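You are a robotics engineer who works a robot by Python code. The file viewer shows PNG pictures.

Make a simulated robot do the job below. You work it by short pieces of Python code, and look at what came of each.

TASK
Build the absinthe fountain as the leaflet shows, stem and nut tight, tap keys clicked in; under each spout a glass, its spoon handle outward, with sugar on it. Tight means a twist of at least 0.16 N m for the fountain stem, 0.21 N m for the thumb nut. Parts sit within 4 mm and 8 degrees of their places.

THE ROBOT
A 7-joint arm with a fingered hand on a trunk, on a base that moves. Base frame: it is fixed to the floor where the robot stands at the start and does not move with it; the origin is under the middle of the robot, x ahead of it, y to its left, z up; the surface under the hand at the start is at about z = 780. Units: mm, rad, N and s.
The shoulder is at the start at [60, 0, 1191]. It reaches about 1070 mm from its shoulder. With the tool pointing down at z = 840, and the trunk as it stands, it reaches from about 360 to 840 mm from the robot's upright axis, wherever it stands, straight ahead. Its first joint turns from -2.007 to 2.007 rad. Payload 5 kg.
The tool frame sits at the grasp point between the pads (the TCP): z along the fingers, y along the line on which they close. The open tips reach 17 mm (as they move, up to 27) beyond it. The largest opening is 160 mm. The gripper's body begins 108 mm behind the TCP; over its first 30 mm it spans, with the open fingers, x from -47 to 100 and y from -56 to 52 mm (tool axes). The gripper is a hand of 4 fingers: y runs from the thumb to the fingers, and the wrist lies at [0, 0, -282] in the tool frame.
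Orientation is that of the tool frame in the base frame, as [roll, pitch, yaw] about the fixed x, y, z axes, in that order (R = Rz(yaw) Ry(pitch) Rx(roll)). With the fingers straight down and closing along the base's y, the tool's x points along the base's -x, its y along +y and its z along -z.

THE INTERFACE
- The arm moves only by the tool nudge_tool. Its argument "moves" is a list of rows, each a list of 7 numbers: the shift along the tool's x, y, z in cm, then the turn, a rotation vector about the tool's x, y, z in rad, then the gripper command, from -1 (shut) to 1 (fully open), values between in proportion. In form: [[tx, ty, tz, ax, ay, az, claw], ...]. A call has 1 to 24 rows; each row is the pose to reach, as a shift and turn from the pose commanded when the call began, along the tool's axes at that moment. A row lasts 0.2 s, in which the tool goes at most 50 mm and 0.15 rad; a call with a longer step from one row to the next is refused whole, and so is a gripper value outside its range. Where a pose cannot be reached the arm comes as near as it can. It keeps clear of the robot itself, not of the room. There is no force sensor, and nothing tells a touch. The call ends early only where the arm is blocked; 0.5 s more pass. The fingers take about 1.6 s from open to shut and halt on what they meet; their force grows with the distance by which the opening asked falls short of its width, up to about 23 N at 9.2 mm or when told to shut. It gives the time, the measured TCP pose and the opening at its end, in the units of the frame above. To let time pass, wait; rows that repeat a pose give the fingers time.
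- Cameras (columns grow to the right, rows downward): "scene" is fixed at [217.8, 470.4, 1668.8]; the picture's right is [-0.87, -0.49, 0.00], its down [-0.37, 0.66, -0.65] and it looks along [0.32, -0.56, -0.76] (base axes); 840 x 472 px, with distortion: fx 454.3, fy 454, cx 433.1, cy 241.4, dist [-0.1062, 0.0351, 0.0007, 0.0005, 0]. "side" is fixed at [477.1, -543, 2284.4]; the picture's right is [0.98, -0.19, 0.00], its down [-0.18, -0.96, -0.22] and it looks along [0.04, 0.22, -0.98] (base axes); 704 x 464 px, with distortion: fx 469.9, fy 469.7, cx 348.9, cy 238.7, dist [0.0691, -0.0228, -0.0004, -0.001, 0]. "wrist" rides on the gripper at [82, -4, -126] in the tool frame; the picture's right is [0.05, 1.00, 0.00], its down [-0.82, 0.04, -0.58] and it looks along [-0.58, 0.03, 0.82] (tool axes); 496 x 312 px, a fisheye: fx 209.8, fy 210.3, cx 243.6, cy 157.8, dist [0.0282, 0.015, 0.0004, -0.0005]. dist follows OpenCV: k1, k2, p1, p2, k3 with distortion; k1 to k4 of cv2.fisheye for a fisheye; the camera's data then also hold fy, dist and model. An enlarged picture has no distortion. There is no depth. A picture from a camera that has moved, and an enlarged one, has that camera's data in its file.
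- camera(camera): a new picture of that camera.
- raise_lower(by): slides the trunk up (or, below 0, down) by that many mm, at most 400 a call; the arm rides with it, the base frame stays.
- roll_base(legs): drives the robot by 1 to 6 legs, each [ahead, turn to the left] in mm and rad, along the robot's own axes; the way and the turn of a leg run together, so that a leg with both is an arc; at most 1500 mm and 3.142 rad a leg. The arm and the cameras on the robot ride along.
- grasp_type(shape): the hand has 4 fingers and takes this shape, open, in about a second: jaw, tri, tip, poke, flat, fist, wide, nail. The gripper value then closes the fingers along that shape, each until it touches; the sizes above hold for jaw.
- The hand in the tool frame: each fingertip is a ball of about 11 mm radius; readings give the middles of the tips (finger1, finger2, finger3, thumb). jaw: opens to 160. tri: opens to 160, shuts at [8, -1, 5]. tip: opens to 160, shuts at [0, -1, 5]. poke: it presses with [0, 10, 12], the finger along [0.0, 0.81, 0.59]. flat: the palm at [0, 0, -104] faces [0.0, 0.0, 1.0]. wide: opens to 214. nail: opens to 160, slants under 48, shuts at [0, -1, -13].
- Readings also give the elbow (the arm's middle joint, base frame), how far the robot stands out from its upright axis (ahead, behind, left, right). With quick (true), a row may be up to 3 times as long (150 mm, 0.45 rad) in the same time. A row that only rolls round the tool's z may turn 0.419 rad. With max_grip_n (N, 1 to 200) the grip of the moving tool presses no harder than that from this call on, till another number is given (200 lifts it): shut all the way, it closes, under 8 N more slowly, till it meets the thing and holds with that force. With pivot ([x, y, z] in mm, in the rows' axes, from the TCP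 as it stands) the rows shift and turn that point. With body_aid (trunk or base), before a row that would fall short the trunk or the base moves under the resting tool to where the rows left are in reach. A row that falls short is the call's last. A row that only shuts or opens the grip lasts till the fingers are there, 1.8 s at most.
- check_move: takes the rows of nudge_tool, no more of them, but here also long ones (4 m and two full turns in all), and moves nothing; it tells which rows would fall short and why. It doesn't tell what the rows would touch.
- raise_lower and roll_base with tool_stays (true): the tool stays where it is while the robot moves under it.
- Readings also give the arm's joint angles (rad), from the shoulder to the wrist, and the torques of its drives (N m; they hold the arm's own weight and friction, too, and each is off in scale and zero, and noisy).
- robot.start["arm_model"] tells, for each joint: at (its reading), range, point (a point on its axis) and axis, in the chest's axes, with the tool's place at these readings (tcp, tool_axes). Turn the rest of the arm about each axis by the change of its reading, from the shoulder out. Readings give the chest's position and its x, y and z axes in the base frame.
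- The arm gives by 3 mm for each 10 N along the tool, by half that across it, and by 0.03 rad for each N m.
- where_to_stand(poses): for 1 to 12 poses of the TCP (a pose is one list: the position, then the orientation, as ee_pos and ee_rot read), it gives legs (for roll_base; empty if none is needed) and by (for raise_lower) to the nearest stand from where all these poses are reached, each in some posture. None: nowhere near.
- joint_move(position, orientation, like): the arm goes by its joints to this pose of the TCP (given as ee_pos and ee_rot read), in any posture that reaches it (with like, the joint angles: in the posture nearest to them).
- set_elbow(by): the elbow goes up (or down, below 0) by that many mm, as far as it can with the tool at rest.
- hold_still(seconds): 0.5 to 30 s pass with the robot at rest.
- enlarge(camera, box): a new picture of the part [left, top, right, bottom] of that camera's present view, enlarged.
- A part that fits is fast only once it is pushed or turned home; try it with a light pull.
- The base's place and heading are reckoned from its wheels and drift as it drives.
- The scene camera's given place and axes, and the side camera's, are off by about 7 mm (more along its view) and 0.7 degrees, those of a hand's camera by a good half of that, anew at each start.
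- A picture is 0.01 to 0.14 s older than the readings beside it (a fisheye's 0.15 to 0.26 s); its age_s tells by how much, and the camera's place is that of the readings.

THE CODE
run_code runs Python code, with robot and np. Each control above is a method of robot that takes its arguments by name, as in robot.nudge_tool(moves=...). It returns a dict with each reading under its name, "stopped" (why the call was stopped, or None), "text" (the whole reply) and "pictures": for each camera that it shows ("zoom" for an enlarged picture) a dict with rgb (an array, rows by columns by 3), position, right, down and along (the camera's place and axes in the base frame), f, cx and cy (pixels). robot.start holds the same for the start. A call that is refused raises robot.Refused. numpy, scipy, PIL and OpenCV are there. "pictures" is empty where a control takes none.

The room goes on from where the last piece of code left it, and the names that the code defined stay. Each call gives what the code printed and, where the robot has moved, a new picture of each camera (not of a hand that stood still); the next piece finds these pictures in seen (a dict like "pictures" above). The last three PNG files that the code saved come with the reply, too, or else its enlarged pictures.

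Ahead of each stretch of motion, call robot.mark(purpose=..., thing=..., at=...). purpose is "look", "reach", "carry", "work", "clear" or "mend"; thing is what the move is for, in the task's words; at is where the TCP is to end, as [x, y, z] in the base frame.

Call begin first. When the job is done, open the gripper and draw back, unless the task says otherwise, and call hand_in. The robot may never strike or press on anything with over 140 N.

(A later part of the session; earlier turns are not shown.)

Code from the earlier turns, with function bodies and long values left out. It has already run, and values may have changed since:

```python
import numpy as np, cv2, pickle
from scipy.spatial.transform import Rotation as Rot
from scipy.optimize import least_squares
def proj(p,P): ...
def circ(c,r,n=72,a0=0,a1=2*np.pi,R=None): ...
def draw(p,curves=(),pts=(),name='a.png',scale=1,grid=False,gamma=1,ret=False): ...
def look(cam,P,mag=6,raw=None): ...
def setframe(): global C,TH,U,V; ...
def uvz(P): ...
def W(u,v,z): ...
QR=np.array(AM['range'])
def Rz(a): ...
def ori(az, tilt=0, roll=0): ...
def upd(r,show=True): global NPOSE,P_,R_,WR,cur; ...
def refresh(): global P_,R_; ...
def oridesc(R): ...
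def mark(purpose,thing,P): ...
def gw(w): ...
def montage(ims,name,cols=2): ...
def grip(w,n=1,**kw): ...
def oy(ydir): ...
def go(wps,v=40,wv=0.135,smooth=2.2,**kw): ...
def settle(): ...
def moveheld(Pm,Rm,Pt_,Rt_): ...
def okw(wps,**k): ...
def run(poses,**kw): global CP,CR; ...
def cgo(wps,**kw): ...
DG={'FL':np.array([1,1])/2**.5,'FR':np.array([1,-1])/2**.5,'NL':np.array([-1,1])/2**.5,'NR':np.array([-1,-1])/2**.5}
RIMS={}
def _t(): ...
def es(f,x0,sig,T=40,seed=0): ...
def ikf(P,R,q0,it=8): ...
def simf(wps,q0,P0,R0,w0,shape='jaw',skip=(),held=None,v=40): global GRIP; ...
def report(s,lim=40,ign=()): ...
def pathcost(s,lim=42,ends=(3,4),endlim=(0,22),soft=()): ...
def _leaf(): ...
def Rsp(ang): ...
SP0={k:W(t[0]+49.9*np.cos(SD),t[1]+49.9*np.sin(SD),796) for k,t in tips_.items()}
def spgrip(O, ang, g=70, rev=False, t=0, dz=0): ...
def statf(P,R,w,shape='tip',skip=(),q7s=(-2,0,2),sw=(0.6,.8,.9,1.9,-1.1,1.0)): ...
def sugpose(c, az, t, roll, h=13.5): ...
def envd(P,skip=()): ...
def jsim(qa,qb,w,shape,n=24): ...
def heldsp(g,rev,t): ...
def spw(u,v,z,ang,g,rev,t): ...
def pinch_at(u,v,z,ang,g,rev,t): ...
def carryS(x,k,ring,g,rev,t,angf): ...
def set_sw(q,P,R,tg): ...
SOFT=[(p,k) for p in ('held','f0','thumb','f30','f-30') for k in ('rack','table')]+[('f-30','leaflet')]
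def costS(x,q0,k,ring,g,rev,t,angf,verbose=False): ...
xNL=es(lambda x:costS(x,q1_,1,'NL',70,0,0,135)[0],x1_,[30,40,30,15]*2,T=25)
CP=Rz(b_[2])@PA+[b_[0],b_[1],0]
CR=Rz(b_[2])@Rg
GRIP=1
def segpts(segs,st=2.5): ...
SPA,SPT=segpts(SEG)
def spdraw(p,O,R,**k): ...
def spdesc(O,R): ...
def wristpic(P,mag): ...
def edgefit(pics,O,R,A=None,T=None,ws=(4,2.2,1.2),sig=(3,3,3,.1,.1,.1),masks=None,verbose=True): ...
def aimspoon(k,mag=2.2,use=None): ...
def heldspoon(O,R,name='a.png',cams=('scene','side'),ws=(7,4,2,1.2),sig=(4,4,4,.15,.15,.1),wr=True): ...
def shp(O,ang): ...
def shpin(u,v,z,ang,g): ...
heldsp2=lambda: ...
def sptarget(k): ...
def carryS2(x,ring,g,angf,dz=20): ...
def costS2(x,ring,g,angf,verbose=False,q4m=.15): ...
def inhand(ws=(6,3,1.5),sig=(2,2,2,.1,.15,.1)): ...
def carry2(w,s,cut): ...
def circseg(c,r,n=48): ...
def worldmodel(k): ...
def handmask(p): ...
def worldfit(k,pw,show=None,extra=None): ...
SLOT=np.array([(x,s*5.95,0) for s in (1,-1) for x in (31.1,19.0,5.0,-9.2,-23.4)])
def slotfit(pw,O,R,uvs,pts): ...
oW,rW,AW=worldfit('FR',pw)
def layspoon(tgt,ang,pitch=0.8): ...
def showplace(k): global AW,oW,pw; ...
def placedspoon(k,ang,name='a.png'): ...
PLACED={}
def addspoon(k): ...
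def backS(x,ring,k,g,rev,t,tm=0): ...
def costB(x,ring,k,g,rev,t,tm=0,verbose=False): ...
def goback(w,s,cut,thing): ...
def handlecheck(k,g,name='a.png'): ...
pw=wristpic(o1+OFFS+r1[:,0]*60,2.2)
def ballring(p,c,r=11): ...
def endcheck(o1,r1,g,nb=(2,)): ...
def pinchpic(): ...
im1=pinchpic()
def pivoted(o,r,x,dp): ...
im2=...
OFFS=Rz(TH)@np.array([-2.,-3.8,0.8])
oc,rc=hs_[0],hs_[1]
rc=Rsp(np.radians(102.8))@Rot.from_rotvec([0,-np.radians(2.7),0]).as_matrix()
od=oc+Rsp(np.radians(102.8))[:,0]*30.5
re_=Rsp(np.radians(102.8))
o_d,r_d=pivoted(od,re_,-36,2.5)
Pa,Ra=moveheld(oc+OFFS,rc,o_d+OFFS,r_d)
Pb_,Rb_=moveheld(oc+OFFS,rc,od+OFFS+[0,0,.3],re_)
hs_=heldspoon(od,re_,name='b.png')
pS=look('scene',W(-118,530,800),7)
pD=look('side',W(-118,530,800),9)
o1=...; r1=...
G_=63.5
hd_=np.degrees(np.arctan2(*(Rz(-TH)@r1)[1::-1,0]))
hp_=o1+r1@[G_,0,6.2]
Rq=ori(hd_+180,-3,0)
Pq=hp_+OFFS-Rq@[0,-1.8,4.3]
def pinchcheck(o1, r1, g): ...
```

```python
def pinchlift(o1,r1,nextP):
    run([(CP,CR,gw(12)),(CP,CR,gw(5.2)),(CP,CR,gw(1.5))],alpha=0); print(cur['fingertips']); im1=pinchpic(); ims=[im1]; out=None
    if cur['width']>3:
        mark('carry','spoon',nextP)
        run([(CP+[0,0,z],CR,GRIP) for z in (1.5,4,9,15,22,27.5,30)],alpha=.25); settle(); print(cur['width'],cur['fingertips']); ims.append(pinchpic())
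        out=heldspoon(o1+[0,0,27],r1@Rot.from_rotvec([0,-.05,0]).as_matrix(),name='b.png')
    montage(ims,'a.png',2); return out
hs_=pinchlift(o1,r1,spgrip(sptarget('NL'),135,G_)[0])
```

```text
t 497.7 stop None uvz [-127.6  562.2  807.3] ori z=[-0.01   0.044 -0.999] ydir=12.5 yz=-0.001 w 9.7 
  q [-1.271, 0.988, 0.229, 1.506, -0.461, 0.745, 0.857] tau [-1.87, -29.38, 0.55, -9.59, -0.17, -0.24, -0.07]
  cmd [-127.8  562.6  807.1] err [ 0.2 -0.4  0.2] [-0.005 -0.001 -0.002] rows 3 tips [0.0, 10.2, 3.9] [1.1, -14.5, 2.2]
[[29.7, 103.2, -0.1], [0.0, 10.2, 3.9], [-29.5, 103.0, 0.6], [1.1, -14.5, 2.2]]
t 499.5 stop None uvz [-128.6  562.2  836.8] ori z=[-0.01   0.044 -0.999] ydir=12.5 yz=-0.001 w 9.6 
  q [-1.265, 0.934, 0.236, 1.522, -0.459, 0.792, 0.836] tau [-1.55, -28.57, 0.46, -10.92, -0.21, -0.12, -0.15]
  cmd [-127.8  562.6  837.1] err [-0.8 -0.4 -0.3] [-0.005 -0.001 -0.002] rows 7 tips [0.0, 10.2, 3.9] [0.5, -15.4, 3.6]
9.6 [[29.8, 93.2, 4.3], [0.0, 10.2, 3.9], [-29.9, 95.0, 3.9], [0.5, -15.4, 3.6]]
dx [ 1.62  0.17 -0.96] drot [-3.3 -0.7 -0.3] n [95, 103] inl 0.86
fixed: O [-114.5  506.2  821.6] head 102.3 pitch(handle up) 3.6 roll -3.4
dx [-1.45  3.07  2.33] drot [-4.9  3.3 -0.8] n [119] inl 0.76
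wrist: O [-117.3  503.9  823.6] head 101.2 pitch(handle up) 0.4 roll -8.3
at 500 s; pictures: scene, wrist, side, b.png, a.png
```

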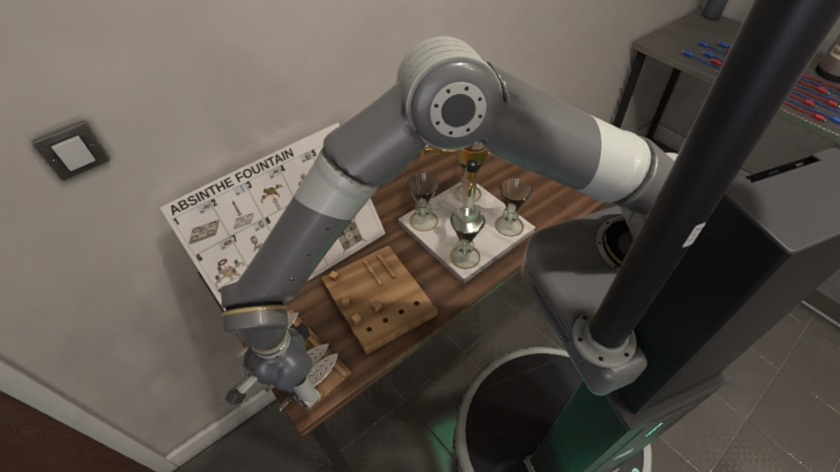

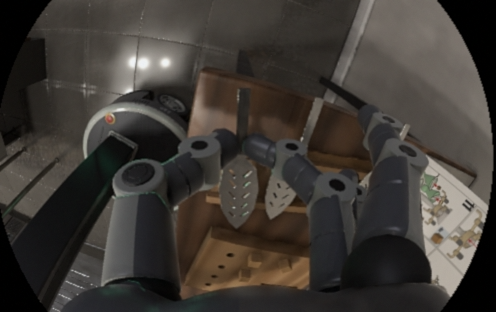

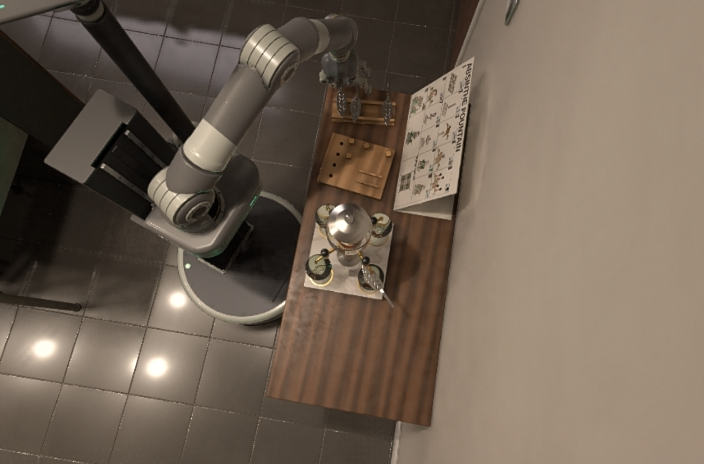

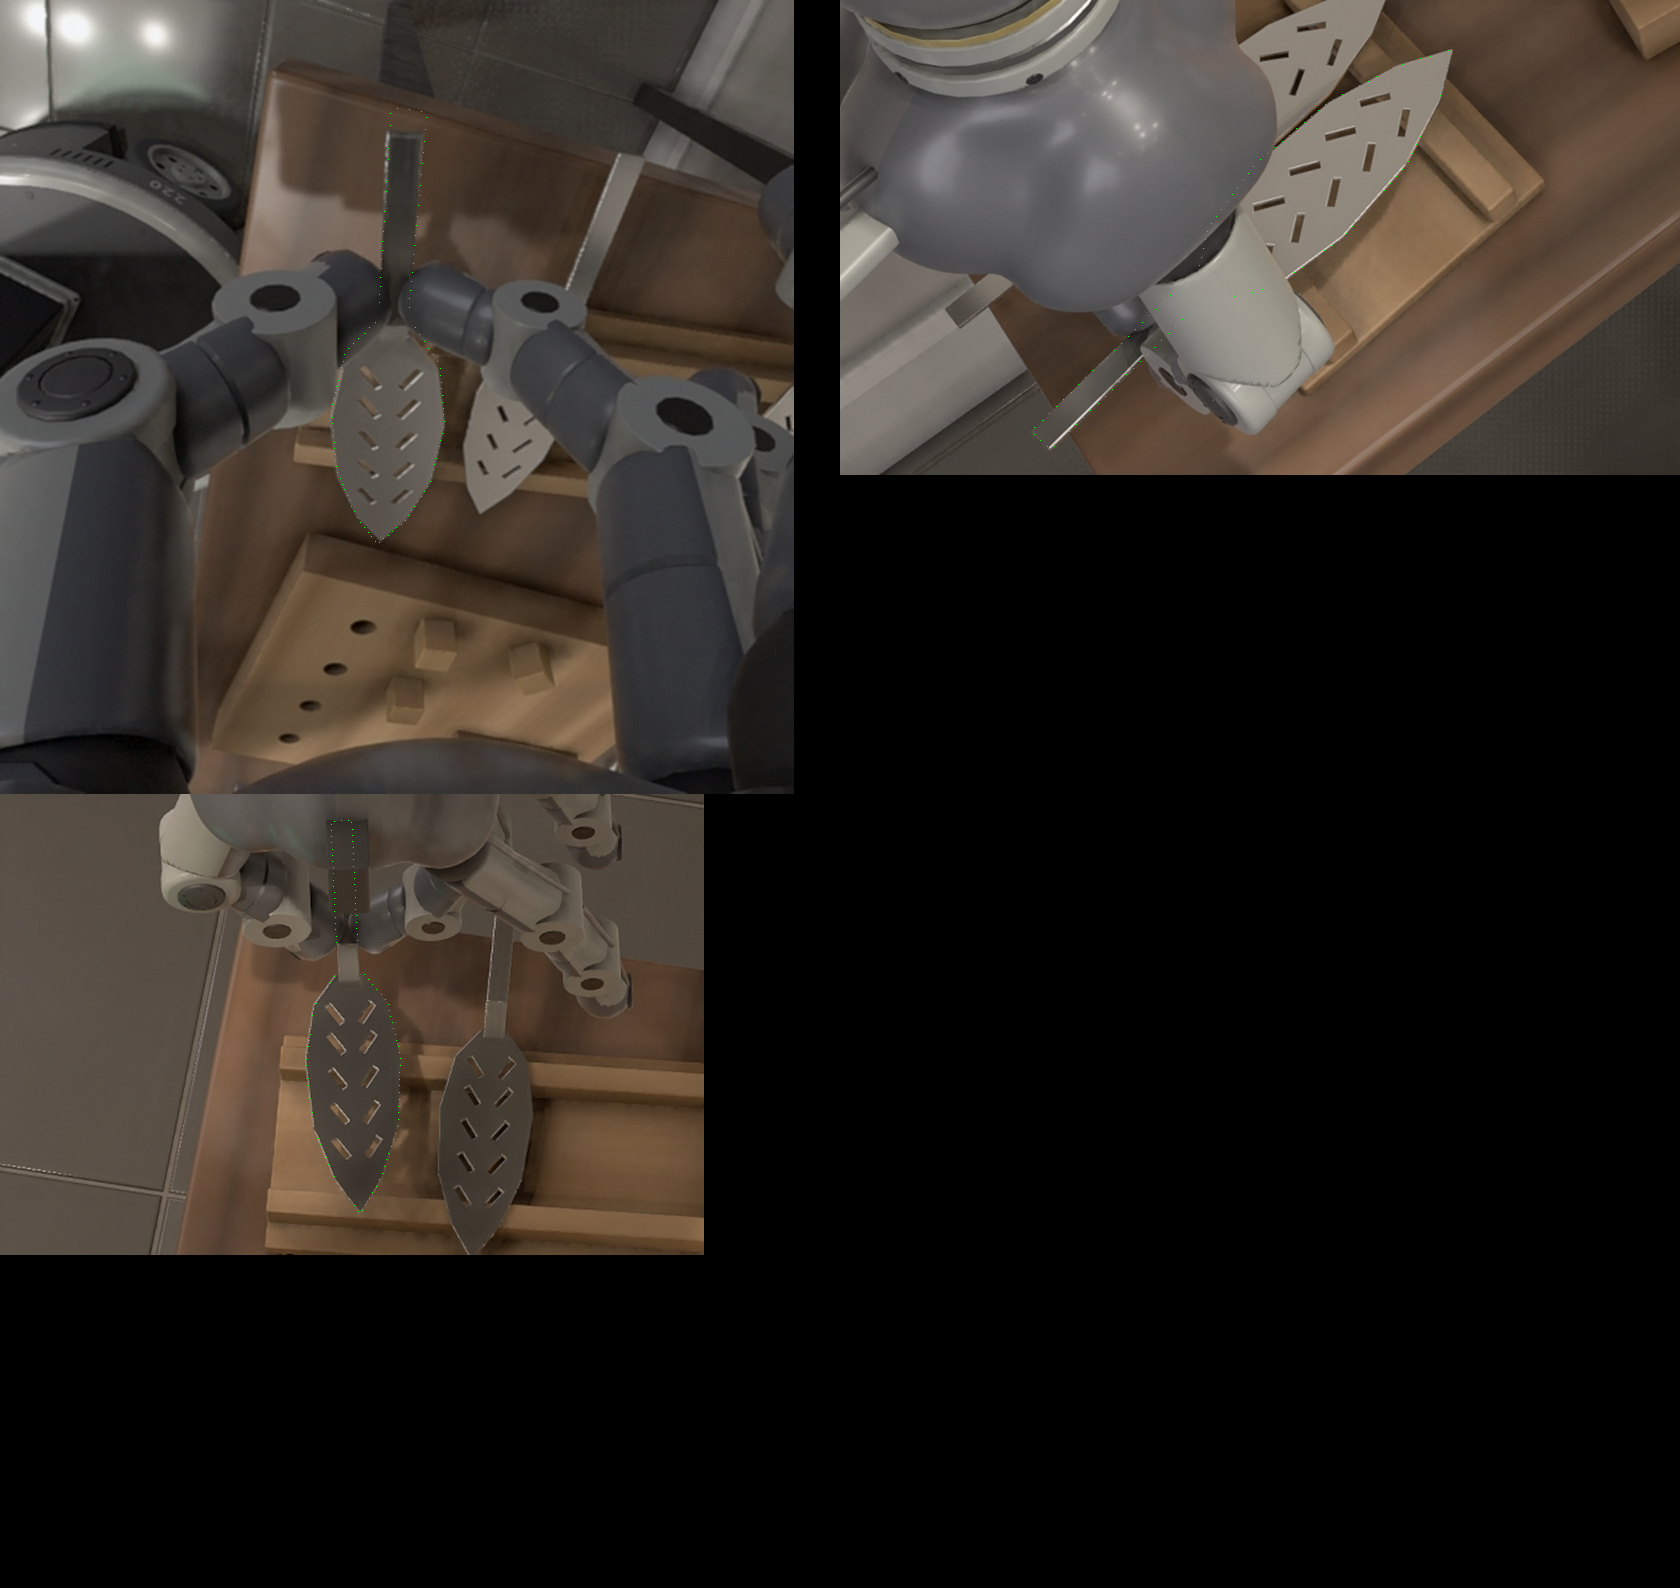

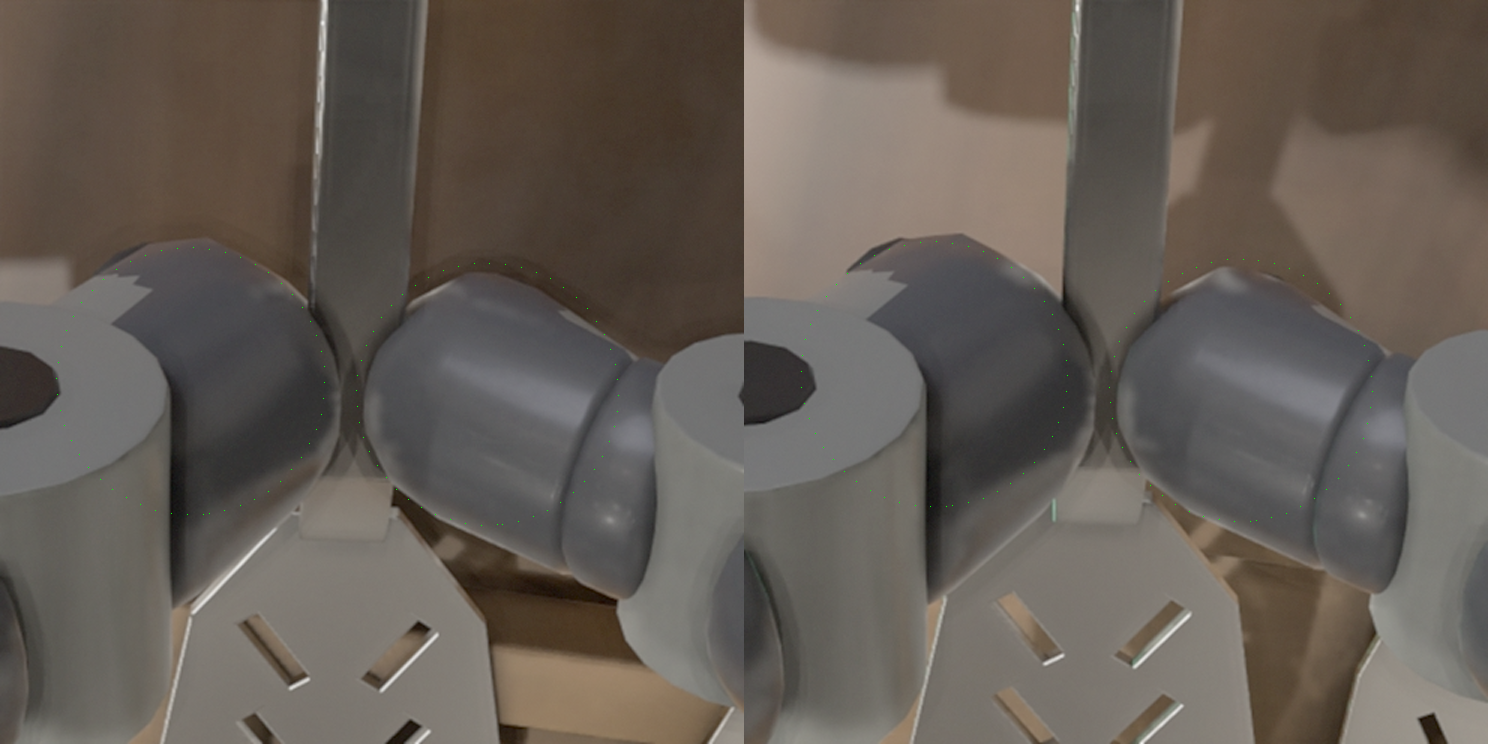

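```python
sO=R_.T@(hs_[0]+OFFS-P_); sR=R_.T@hs_[1]; print(sO.round(1),(sO+sR@[G_,0,6.2]).round(1))
def carryS2(x,ring,g,angf,dz=17):
    return [(CP+[0,0,25],CR,None,20)]+[(*shpin(*x[4*i:4*i+4],g),None,32) for i in range(len(x)//4)]+[(*shp(sptarget(ring)+[0,0,dz],angf),None,20)]
xNL=es(lambda x:costS2(x,'NL',G_,135,q4m=.19)[0],xNL,[15,25,20,8]*2,T=20); c_,s_=costS2(xNL,'NL',G_,135,True)
w_=carryS2(xNL,'NL',G_,135); print(okw(w_)); print(s_['qs'][::2].round(2))
Pf,Rf=shp(sptarget('NL'),135); print(ikf(Pf,Rf,s_['q'])[0].round(3),oridesc(Rf)); ih0=inhand(); print(ih0)
```

```text
[-61.6  -1.2  11.5] [ 1.7 -1.4  4.2]
evals 473 cost 23.7 [ -98.  183.  939.  135. -119.  127.  948.  136.]
rows 18 err 0.2 marg 0.09 q [-0.36  0.18  0.43  2.47 -0.38  0.65 -0.33] sw 4 dqmax 0.11 [(8, 14, 'held/NL'), (22, 16, 'thumb/NL'), (22, 17, 'f0/NL'), (34, 17, 'box/tapNL'), (41, 17, 'palm/tapNL'), (43, 17, 'held/stem')]
(True, 'every row is in reach')
[[-1.27  0.93  0.24  1.52 -0.46  0.79  0.84]
 [-1.26  0.9   0.24  1.54 -0.46  0.81  0.82]
 [-1.18  0.8   0.27  1.69 -0.46  0.78  0.74]
 [-1.08  0.7   0.3   1.85 -0.47  0.73  0.62]
 [-0.96  0.6   0.33  1.99 -0.47  0.7   0.49]
 [-0.83  0.51  0.37  2.12 -0.47  0.69  0.33]
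 [-0.69  0.42  0.39  2.22 -0.47  0.68  0.14]
 [-0.55  0.34  0.42  2.31 -0.46  0.69 -0.08]
 [-0.41  0.23  0.43  2.42 -0.41  0.67 -0.28]
 [-0.36  0.18  0.43  2.47 -0.38  0.65 -0.33]]
[-0.381  0.234  0.406  2.48  -0.416  0.594 -0.266] z=[-0.031 -0.055 -0.998] ydir=45.1 yz=-0.061
(array([ 2.32 ,  0.373, -0.172]), array([-0.914, -0.46 ,  0.52 ]))
at 500 s; pictures: scene, wrist, side, 1411_zoom.png
```

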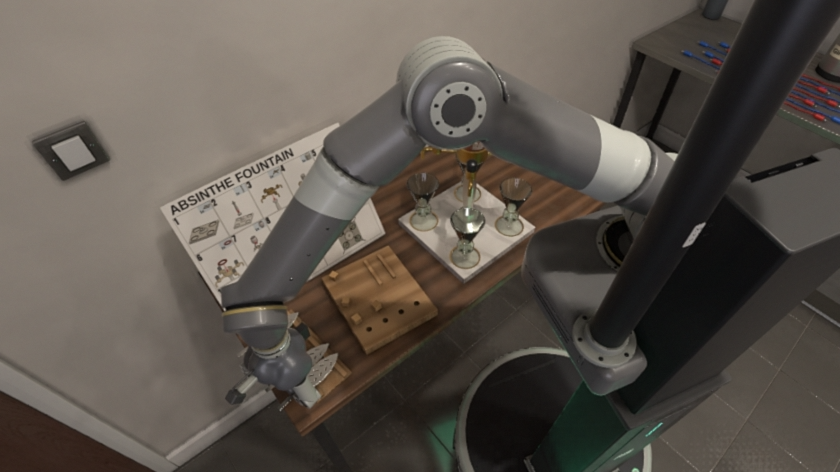

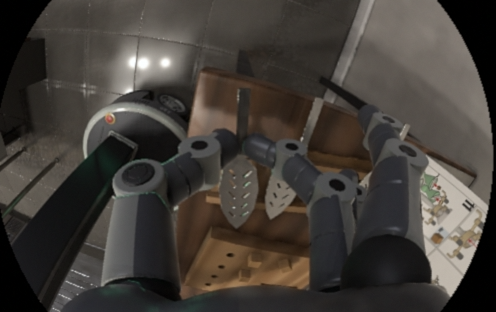

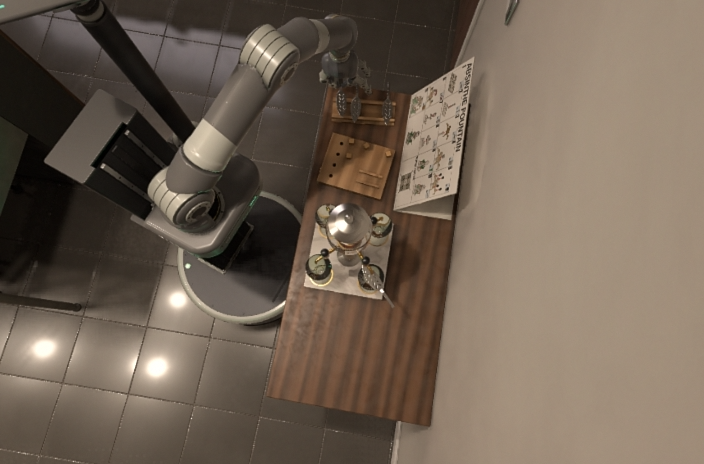

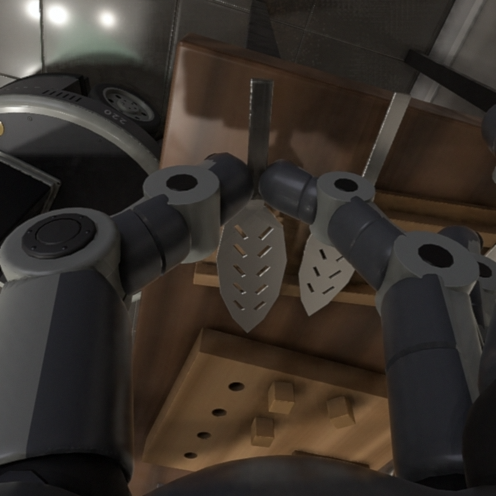

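```python
xNL=np.array([-108,300,945,122, -100,180,966,135, -119,128,961,135.])
c_,s_=costS2(xNL,'NL',G_,135,True); w_=carryS2(xNL,'NL',G_,135)
cgo(w_); settle(); print('pred',s_['q'].round(2)); print(inhand())
def hoverfit(k,name='a.png'):
    global pw,oW,AW
    O,R=P_+R_@sO,R_@sR; pw=wristpic(sptarget(k)+[0,0,-5],2.0); oW,rW,AW=worldfit(k,pw)
    c=O+R[:,0]*20; ps=look('scene',c,8); pd=look('side',c,10)
    cc=proj(pw,O+R[:,0]*30)*2.8; l,t=int(max(cc[0]-425,0)),int(max(cc[1]-425,0)); print('crop',l,t,'target(reading frame)',uvz(oW).round(1),'| spoon',spdesc(O,R))
    print((proj(pw,O+np.vstack([SLOT,[(106.1,4,7),(106.1,-4,7)]])@R.T)*2.8-[l,t]).round(0).tolist())
    off=oW-sptarget(k)
    montage([draw(pw,[AW,O+np.vstack([SPA,SLOT])@R.T],ret=True,gamma=.7,scale=2.8)[t:t+850,l:l+850],spdraw(ps,O-off,R),spdraw(pd,O-off,R)],name,2); return l,t,ps,pd
lt_=hoverfit('NL')
```

```text
rows 19 err 0.5 marg 0.09 q [-0.41  0.18  0.37  2.47 -0.36  0.65 -0.35] sw 4 dqmax 0.13 [(16, 18, 'held/NL'), (22, 18, 'f0/NL'), (23, 18, 'thumb/NL'), (34, 18, 'box/tapNL'), (38, 16, 'held/tapNL'), (41, 18, 'palm/tapNL'), (43, 18, 'held/stem')]
t 504.2 stop None uvz [-122.8  124.   957.8] ori z=[-0.032 -0.053 -0.998] ydir=44.9 yz=-0.060 w 9.3 
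  q [-0.419, 0.173, 0.361, 2.482, -0.349, 0.644, -0.353] tau [-1.65, -11.06, -1.95, -9.08, -0.24, 0.03, -0.05]
  cmd [-120.5  124.   958.3] err [-2.3  0.  -0.5] [ 0.002  0.    -0.004] rows 19 tips [0.0, 10.2, 3.9] [0.1, -13.3, 1.6]
pred [-0.41  0.18  0.37  2.47 -0.36  0.65 -0.35]
(array([ 3.737, -1.219,  0.076]), array([-1.363, -0.234, -0.616]))
dx [-4.08  6.51  4.73] drot [-0.1 -0.3 -0.1] n [333] inl 0.7
world offset (uvz) [-6.1  4.7  4.7]
crop 263 161 target(reading frame) [-84.1  83.8 935.7] | spoon O [-80.5  79.  947.4] head 134.7 pitch(handle up) 0.1 roll -0.1
[[396.0, 419.0], [395.0, 463.0], [393.0, 510.0], [392.0, 554.0], [391.0, 594.0], [455.0, 424.0], [451.0, 468.0], [447.0, 515.0], [444.0, 558.0], [440.0, 598.0], [418.0, 54.0], [473.0, 58.0]]
at 505 s; pictures: scene, wrist, side, a.png
```

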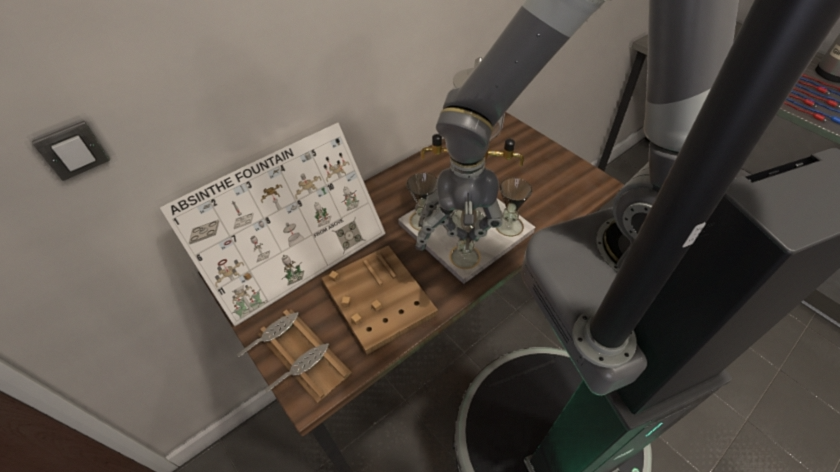

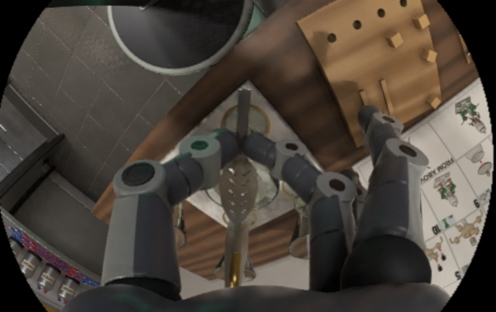

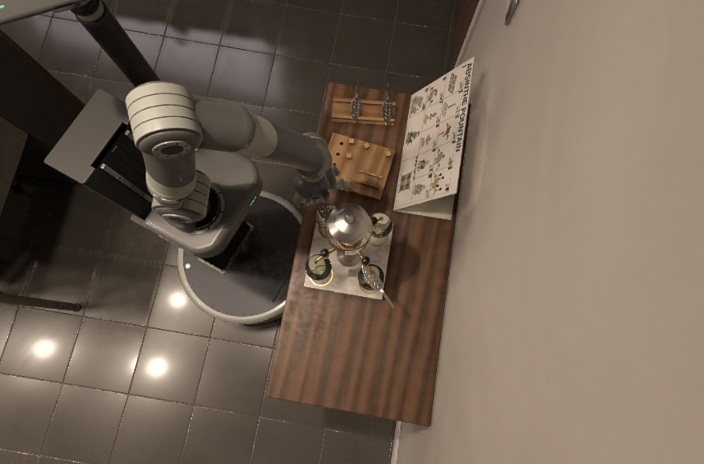

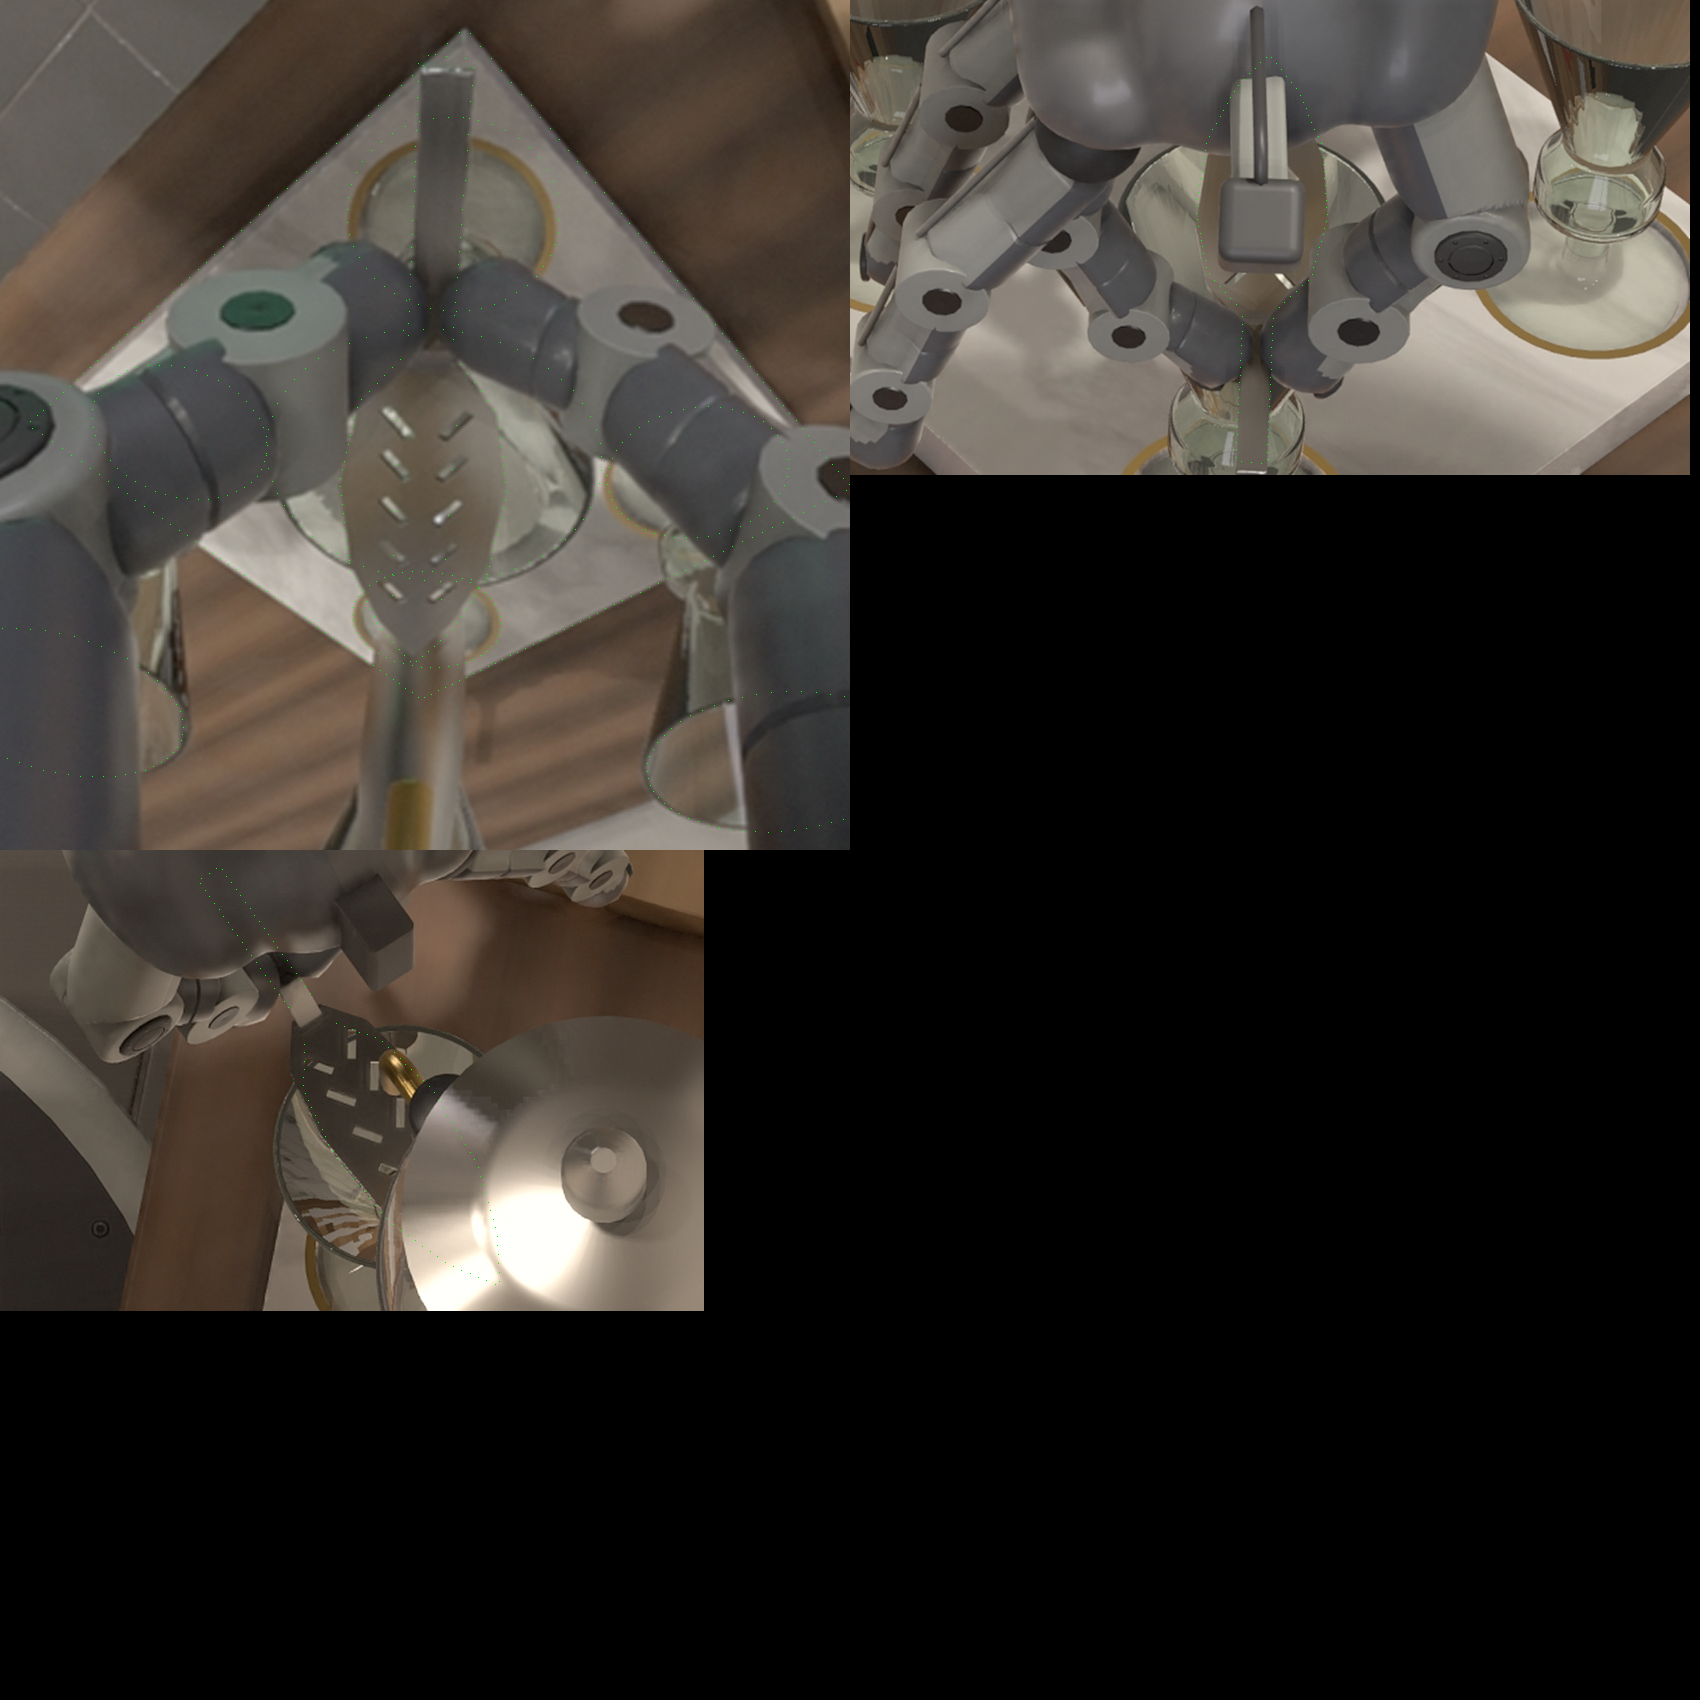

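```python
_,_,ps_,pd_=lt_
O_,Rr_=P_+R_@sO,R_@sR
print('side pred',proj(pd_,O_+SLOT@Rr_.T).round(0).tolist())
def ptfit(obs,O,R,sig=(4,4,4,.1,.1,.1)):
    ps=lambda x:(O+R@x[:3],R@Rot.from_rotvec(x[3:]).as_matrix())
    def res(x):
        o,r=ps(x); return np.concatenate([(proj(p,o+np.array(X,float)@r.T)-np.array(uv,float)).ravel()/1.2 for p,X,uv in obs]+[x/np.array(sig)])
    s=least_squares(res,np.zeros(6),x_scale=[1,1,1,.01,.01,.01]); print('res px',(s.fun[:-6]*1.2).round(1)); return ps(s.x)
# side: left column of slots and the two outer right ones; scene: handle end corners
o_,r_=ptfit([(pd_,SLOT[[0,1,2,5,6]],[(322,218.5),(341,248.5),(367,285),(352,195),(374,225)]),(ps_,[(106.1,4,7),(106.1,-4,7)],[(416,471),(387,471)])],O_,Rr_)
print(spdesc(o_,r_))
ps2=look('scene',O_+Rr_[:,0]*45,7)
o_,r_=edgefit([ps2,pd_],o_,r_,ws=(2,1.2),sig=(1.5,1.5,1.5,.05,.03,.02),masks=[lambda A,uv:(A[:,0]>72)|((A[:,0]>-18)&(A[:,0]<30)),lambda A,uv:(A[:,0]<48)&(((A[:,1]>0)&(A[:,0]>-12))|(A[:,0]>22))]); print(spdesc(o_,r_))
montage([draw(p,[o_+np.vstack([SPA,SLOT])@r_.T],ret=True,gamma=.75,scale=1.15) for p in (ps2,pd_)],'a.png',2)
```

```text
side pred [[314.0, 212.0], [336.0, 244.0], [362.0, 280.0], [389.0, 318.0], [416.0, 355.0], [346.0, 190.0], [369.0, 222.0], [395.0, 258.0], [422.0, 296.0], [448.0, 333.0]]
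res px [-2.3 -1.6  0.9 -0.2  0.7 -0.2  0.3  0.3  0.5  1.6  1.3  1.3 -1.2 -1.2]
O [-78.6  77.6 948.5] head 134.3 pitch(handle up) -1.4 roll -0.6
dx [ 1.19 -0.47 -1.83] drot [ 3.  -1.1  0.4] n [61, 35] inl 0.91
O [-79.   78.8 946.6] head 134.7 pitch(handle up) -0.3 roll 2.3
at 505 s; pictures: a.png
```

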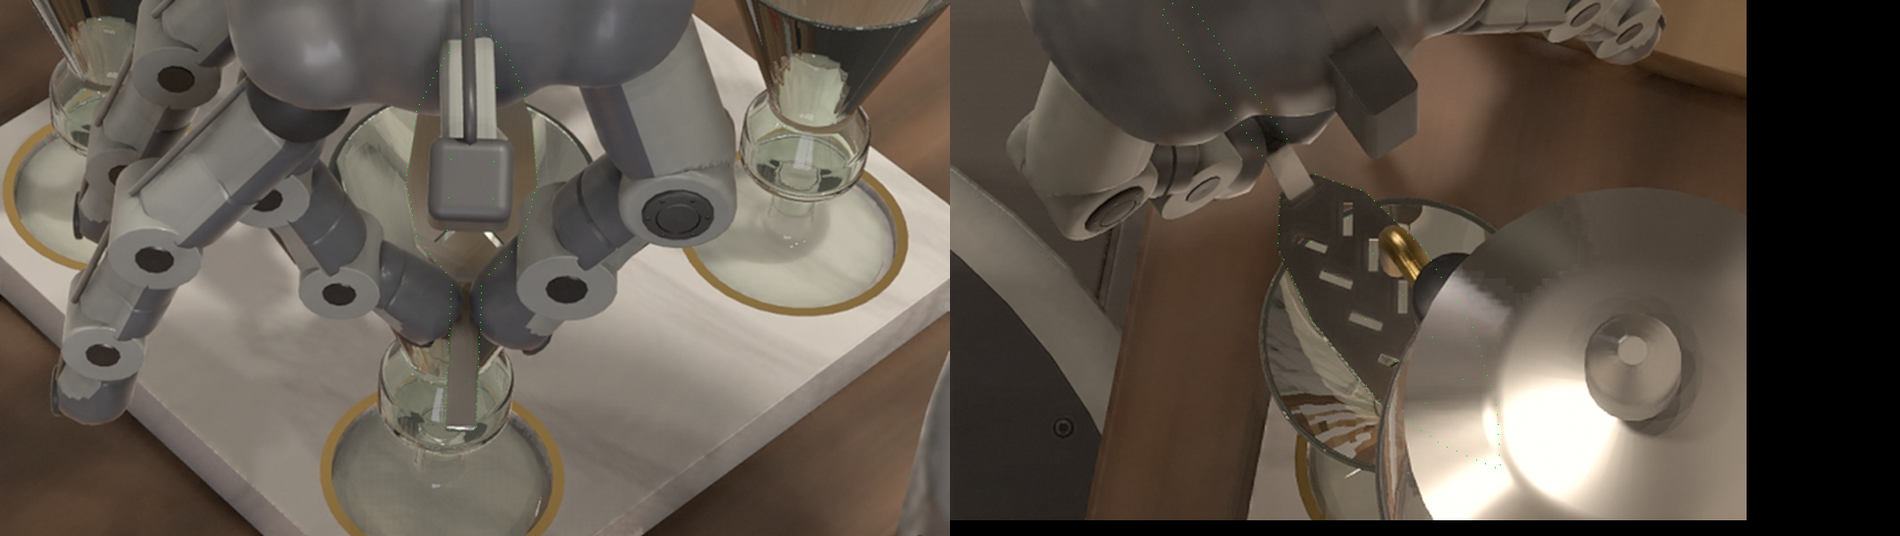

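```python
r_=r_@Rot.from_rotvec([-np.radians(1.0),0,0]).as_matrix(); o_=o_+[0,0,.3]
sO=R_.T@(o_-P_); sR=R_.T@r_; print(uvz(sptarget('NL')).round(1),uvz(P_).round(1),uvz(CP).round(1))
layspoon(sptarget('NL')+[0,0,.2],135,pitch=0.5)
def fixedNL():
    O,R=P_+R_@sO,R_@sR; ps2=look('scene',O+R[:,0]*45,7); pd=look('side',O+R[:,0]*20,10)
    o,r=edgefit([ps2,pd],O,R,ws=(2.5,1.2),sig=(1.5,1.5,1.5,.04,.03,.02),masks=[lambda A,uv:(A[:,0]>72)|((A[:,0]>-18)&(A[:,0]<30)),lambda A,uv:(A[:,0]<48)&(((A[:,1]>0)&(A[:,0]>-12))|(A[:,0]>22))]); print(spdesc(o,r))
    montage([draw(p,[o+np.vstack([SPA,SLOT])@r.T,circ(RIMS['NL'],38.7,100)],ret=True,gamma=.75,scale=1.15) for p in (ps2,pd)],'a.png',2); return o,r
o_,r_=fixedNL()
```

```text
[-78.   79.1 931. ] [-122.8  124.2  957.8] [-121.1  124.   958.2]
t 506.2 stop None uvz [-121.7  123.7  942.7] ori z=[-0.024 -0.024 -0.999] ydir=45.4 yz=-0.034 w 9.4 
  q [-0.401, 0.209, 0.356, 2.499, -0.326, 0.562, -0.36] tau [-2.12, -11.27, -1.64, -7.92, -0.24, -0.14, -0.03]
  cmd [-121.2  123.9  943.2] err [-0.5 -0.1 -0.5] [ 0.005 -0.    -0.001] rows 6 tips [0.0, 10.2, 3.9] [0.1, -13.3, 1.6]
O [-77.3  79.2 930.7] head 135.2 pitch(handle up) 0.6 roll -0.2
dx [ 0.21 -0.16  1.2 ] drot [0.3 2.1 0.7] n [64, 35] inl 0.76
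O [-77.3  79.4 931.9] head 136.0 pitch(handle up) -1.5 roll 0.2
at 507 s; pictures: scene, wrist, side, a.png
```

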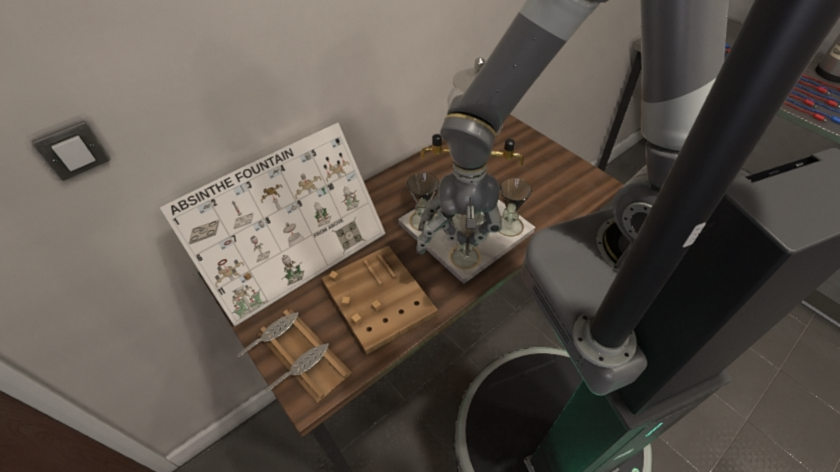

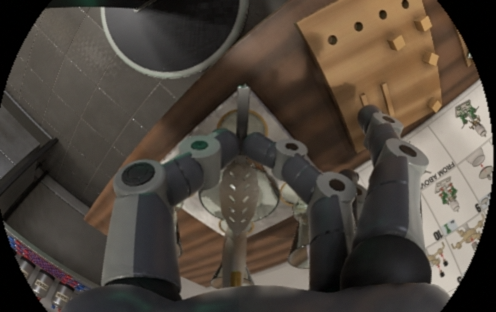

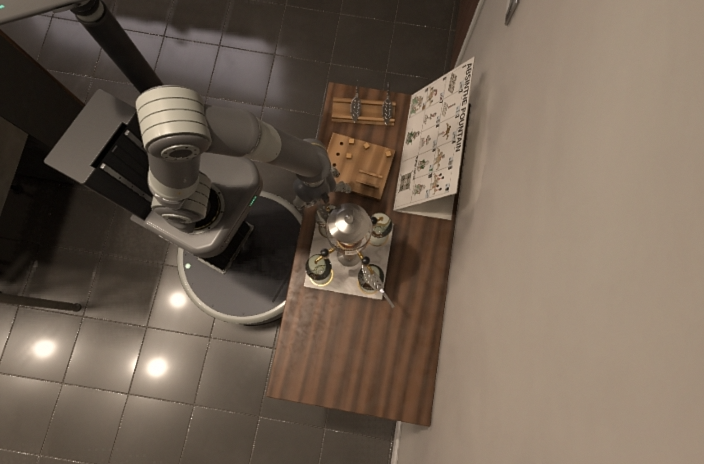

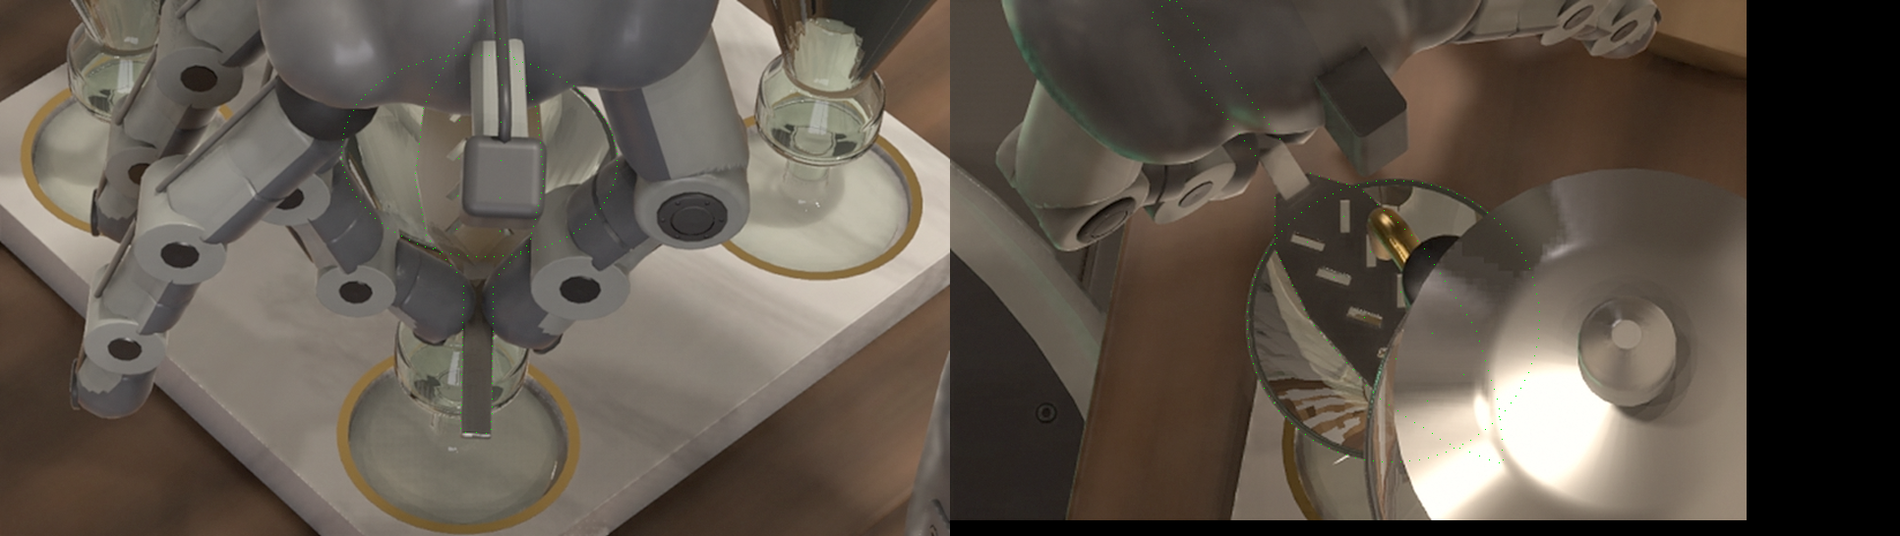

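```python
mark('clear','spoon',CP+[0,0,60])
grip(30); o_,r_=fixedNL(); PLACED['NL']=(o_,r_); addspoon('NL'); LEFT=[2,4]
G_=68
def spgrip(O,ang,g=70,rev=False,t=0,dz=0):
    R=ori(ang+180,t,180 if rev else 0); d=Rsp(np.radians(ang))[:,0]
    return O+d*g+[0,0,6.2+dz]-R@np.array([0,-1.5,4.5]),R
def back2(x,k,g,t):
    d=Rz(TH)@np.r_[DG['NL'],0]; Pg,Rg=spgrip(SP0[k]+OFFS,95.55,g,1,t)
    w=[(CP+[0,0,36]+d*3,CR,30,14)]
    for i in range(len(x)//4):
        u,v,z,yd=x[4*i:4*i+4]; w.append((W(u,v,z),oy(yd),30))
    return w+[(Pg+[0,0,34],Rg,28),(Pg,Rg,26,10)]
def cost2(x,verbose=False):
    s=simf(back2(x,2,G_,6),cur['joint angles'],CP,CR,30,shape='tip')
    if verbose: report(s,45,ign=SOFT)
    s2=dict(s); q=s['qs']; mm=np.minimum(q-QR[:,0],QR[:,1]-q); mm[:,3]+=.19; s2['marg']=mm.min(1)
    return pathcost(s2,lim=42,ends=(4,6),endlim=(-50,-50),soft=SOFT),s
print(oridesc(oy(45)),oridesc(CR))
xB2=es(lambda x:cost2(x)[0],[-115,220,985,65, -90,420,930,140],[20,30,20,12]*2,T=20); c_,s_=cost2(xB2,True); w_=back2(xB2,2,G_,6); print(okw(w_))
```

```text
t 508.0 stop None uvz [-121.6  123.8  942.4] ori z=[-0.024 -0.024 -0.999] ydir=45.4 yz=-0.034 w 29.0 
  q [-0.401, 0.211, 0.356, 2.499, -0.326, 0.562, -0.36] tau [-2.0, -12.35, -0.75, -8.02, -0.09, -0.14, -0.05]
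  cmd [-121.2  123.9  943.2] err [-0.3 -0.1 -0.8] [ 0.005 -0.    -0.001] rows 1 tips [0.3, 25.8, 5.7] [0.2, -26.8, 4.0]
dx [-0.26  0.68  1.82] drot [ 0.3  0.8 -0.3] n [64, 35] inl 0.85
O [-77.6  78.5 932.4] head 135.0 pitch(handle up) -0.2 roll 0.1
z=[ 0.  0. -1.] ydir=45.0 yz=0.000 z=[-0.024 -0.029 -0.999] ydir=45.5 yz=-0.037
evals 283 cost 30.8 [ -74.  233. 1049.   71.  -95.  490.  894.  154.]
rows 27 err 0.3 marg 0.07 q [-1.08  1.21  0.59  1.18 -1.07  1.22 -2.13] sw 32 dqmax 0.16 [(9, 0, 'thumb/spoonNL'), (11, 0, 'f0/spoonNL'), (20, 0, 'f0/NL'), (20, 0, 'thumb/NL'), (23, 0, 'box/tapNL'), (31, 0, 'palm/tapNL'), (42, 0, 'f-30/tapNL'), (44, 0, 'box/stem')]
(True, 'every row is in reach')
at 508 s; pictures: scene, wrist, side, a.png
```

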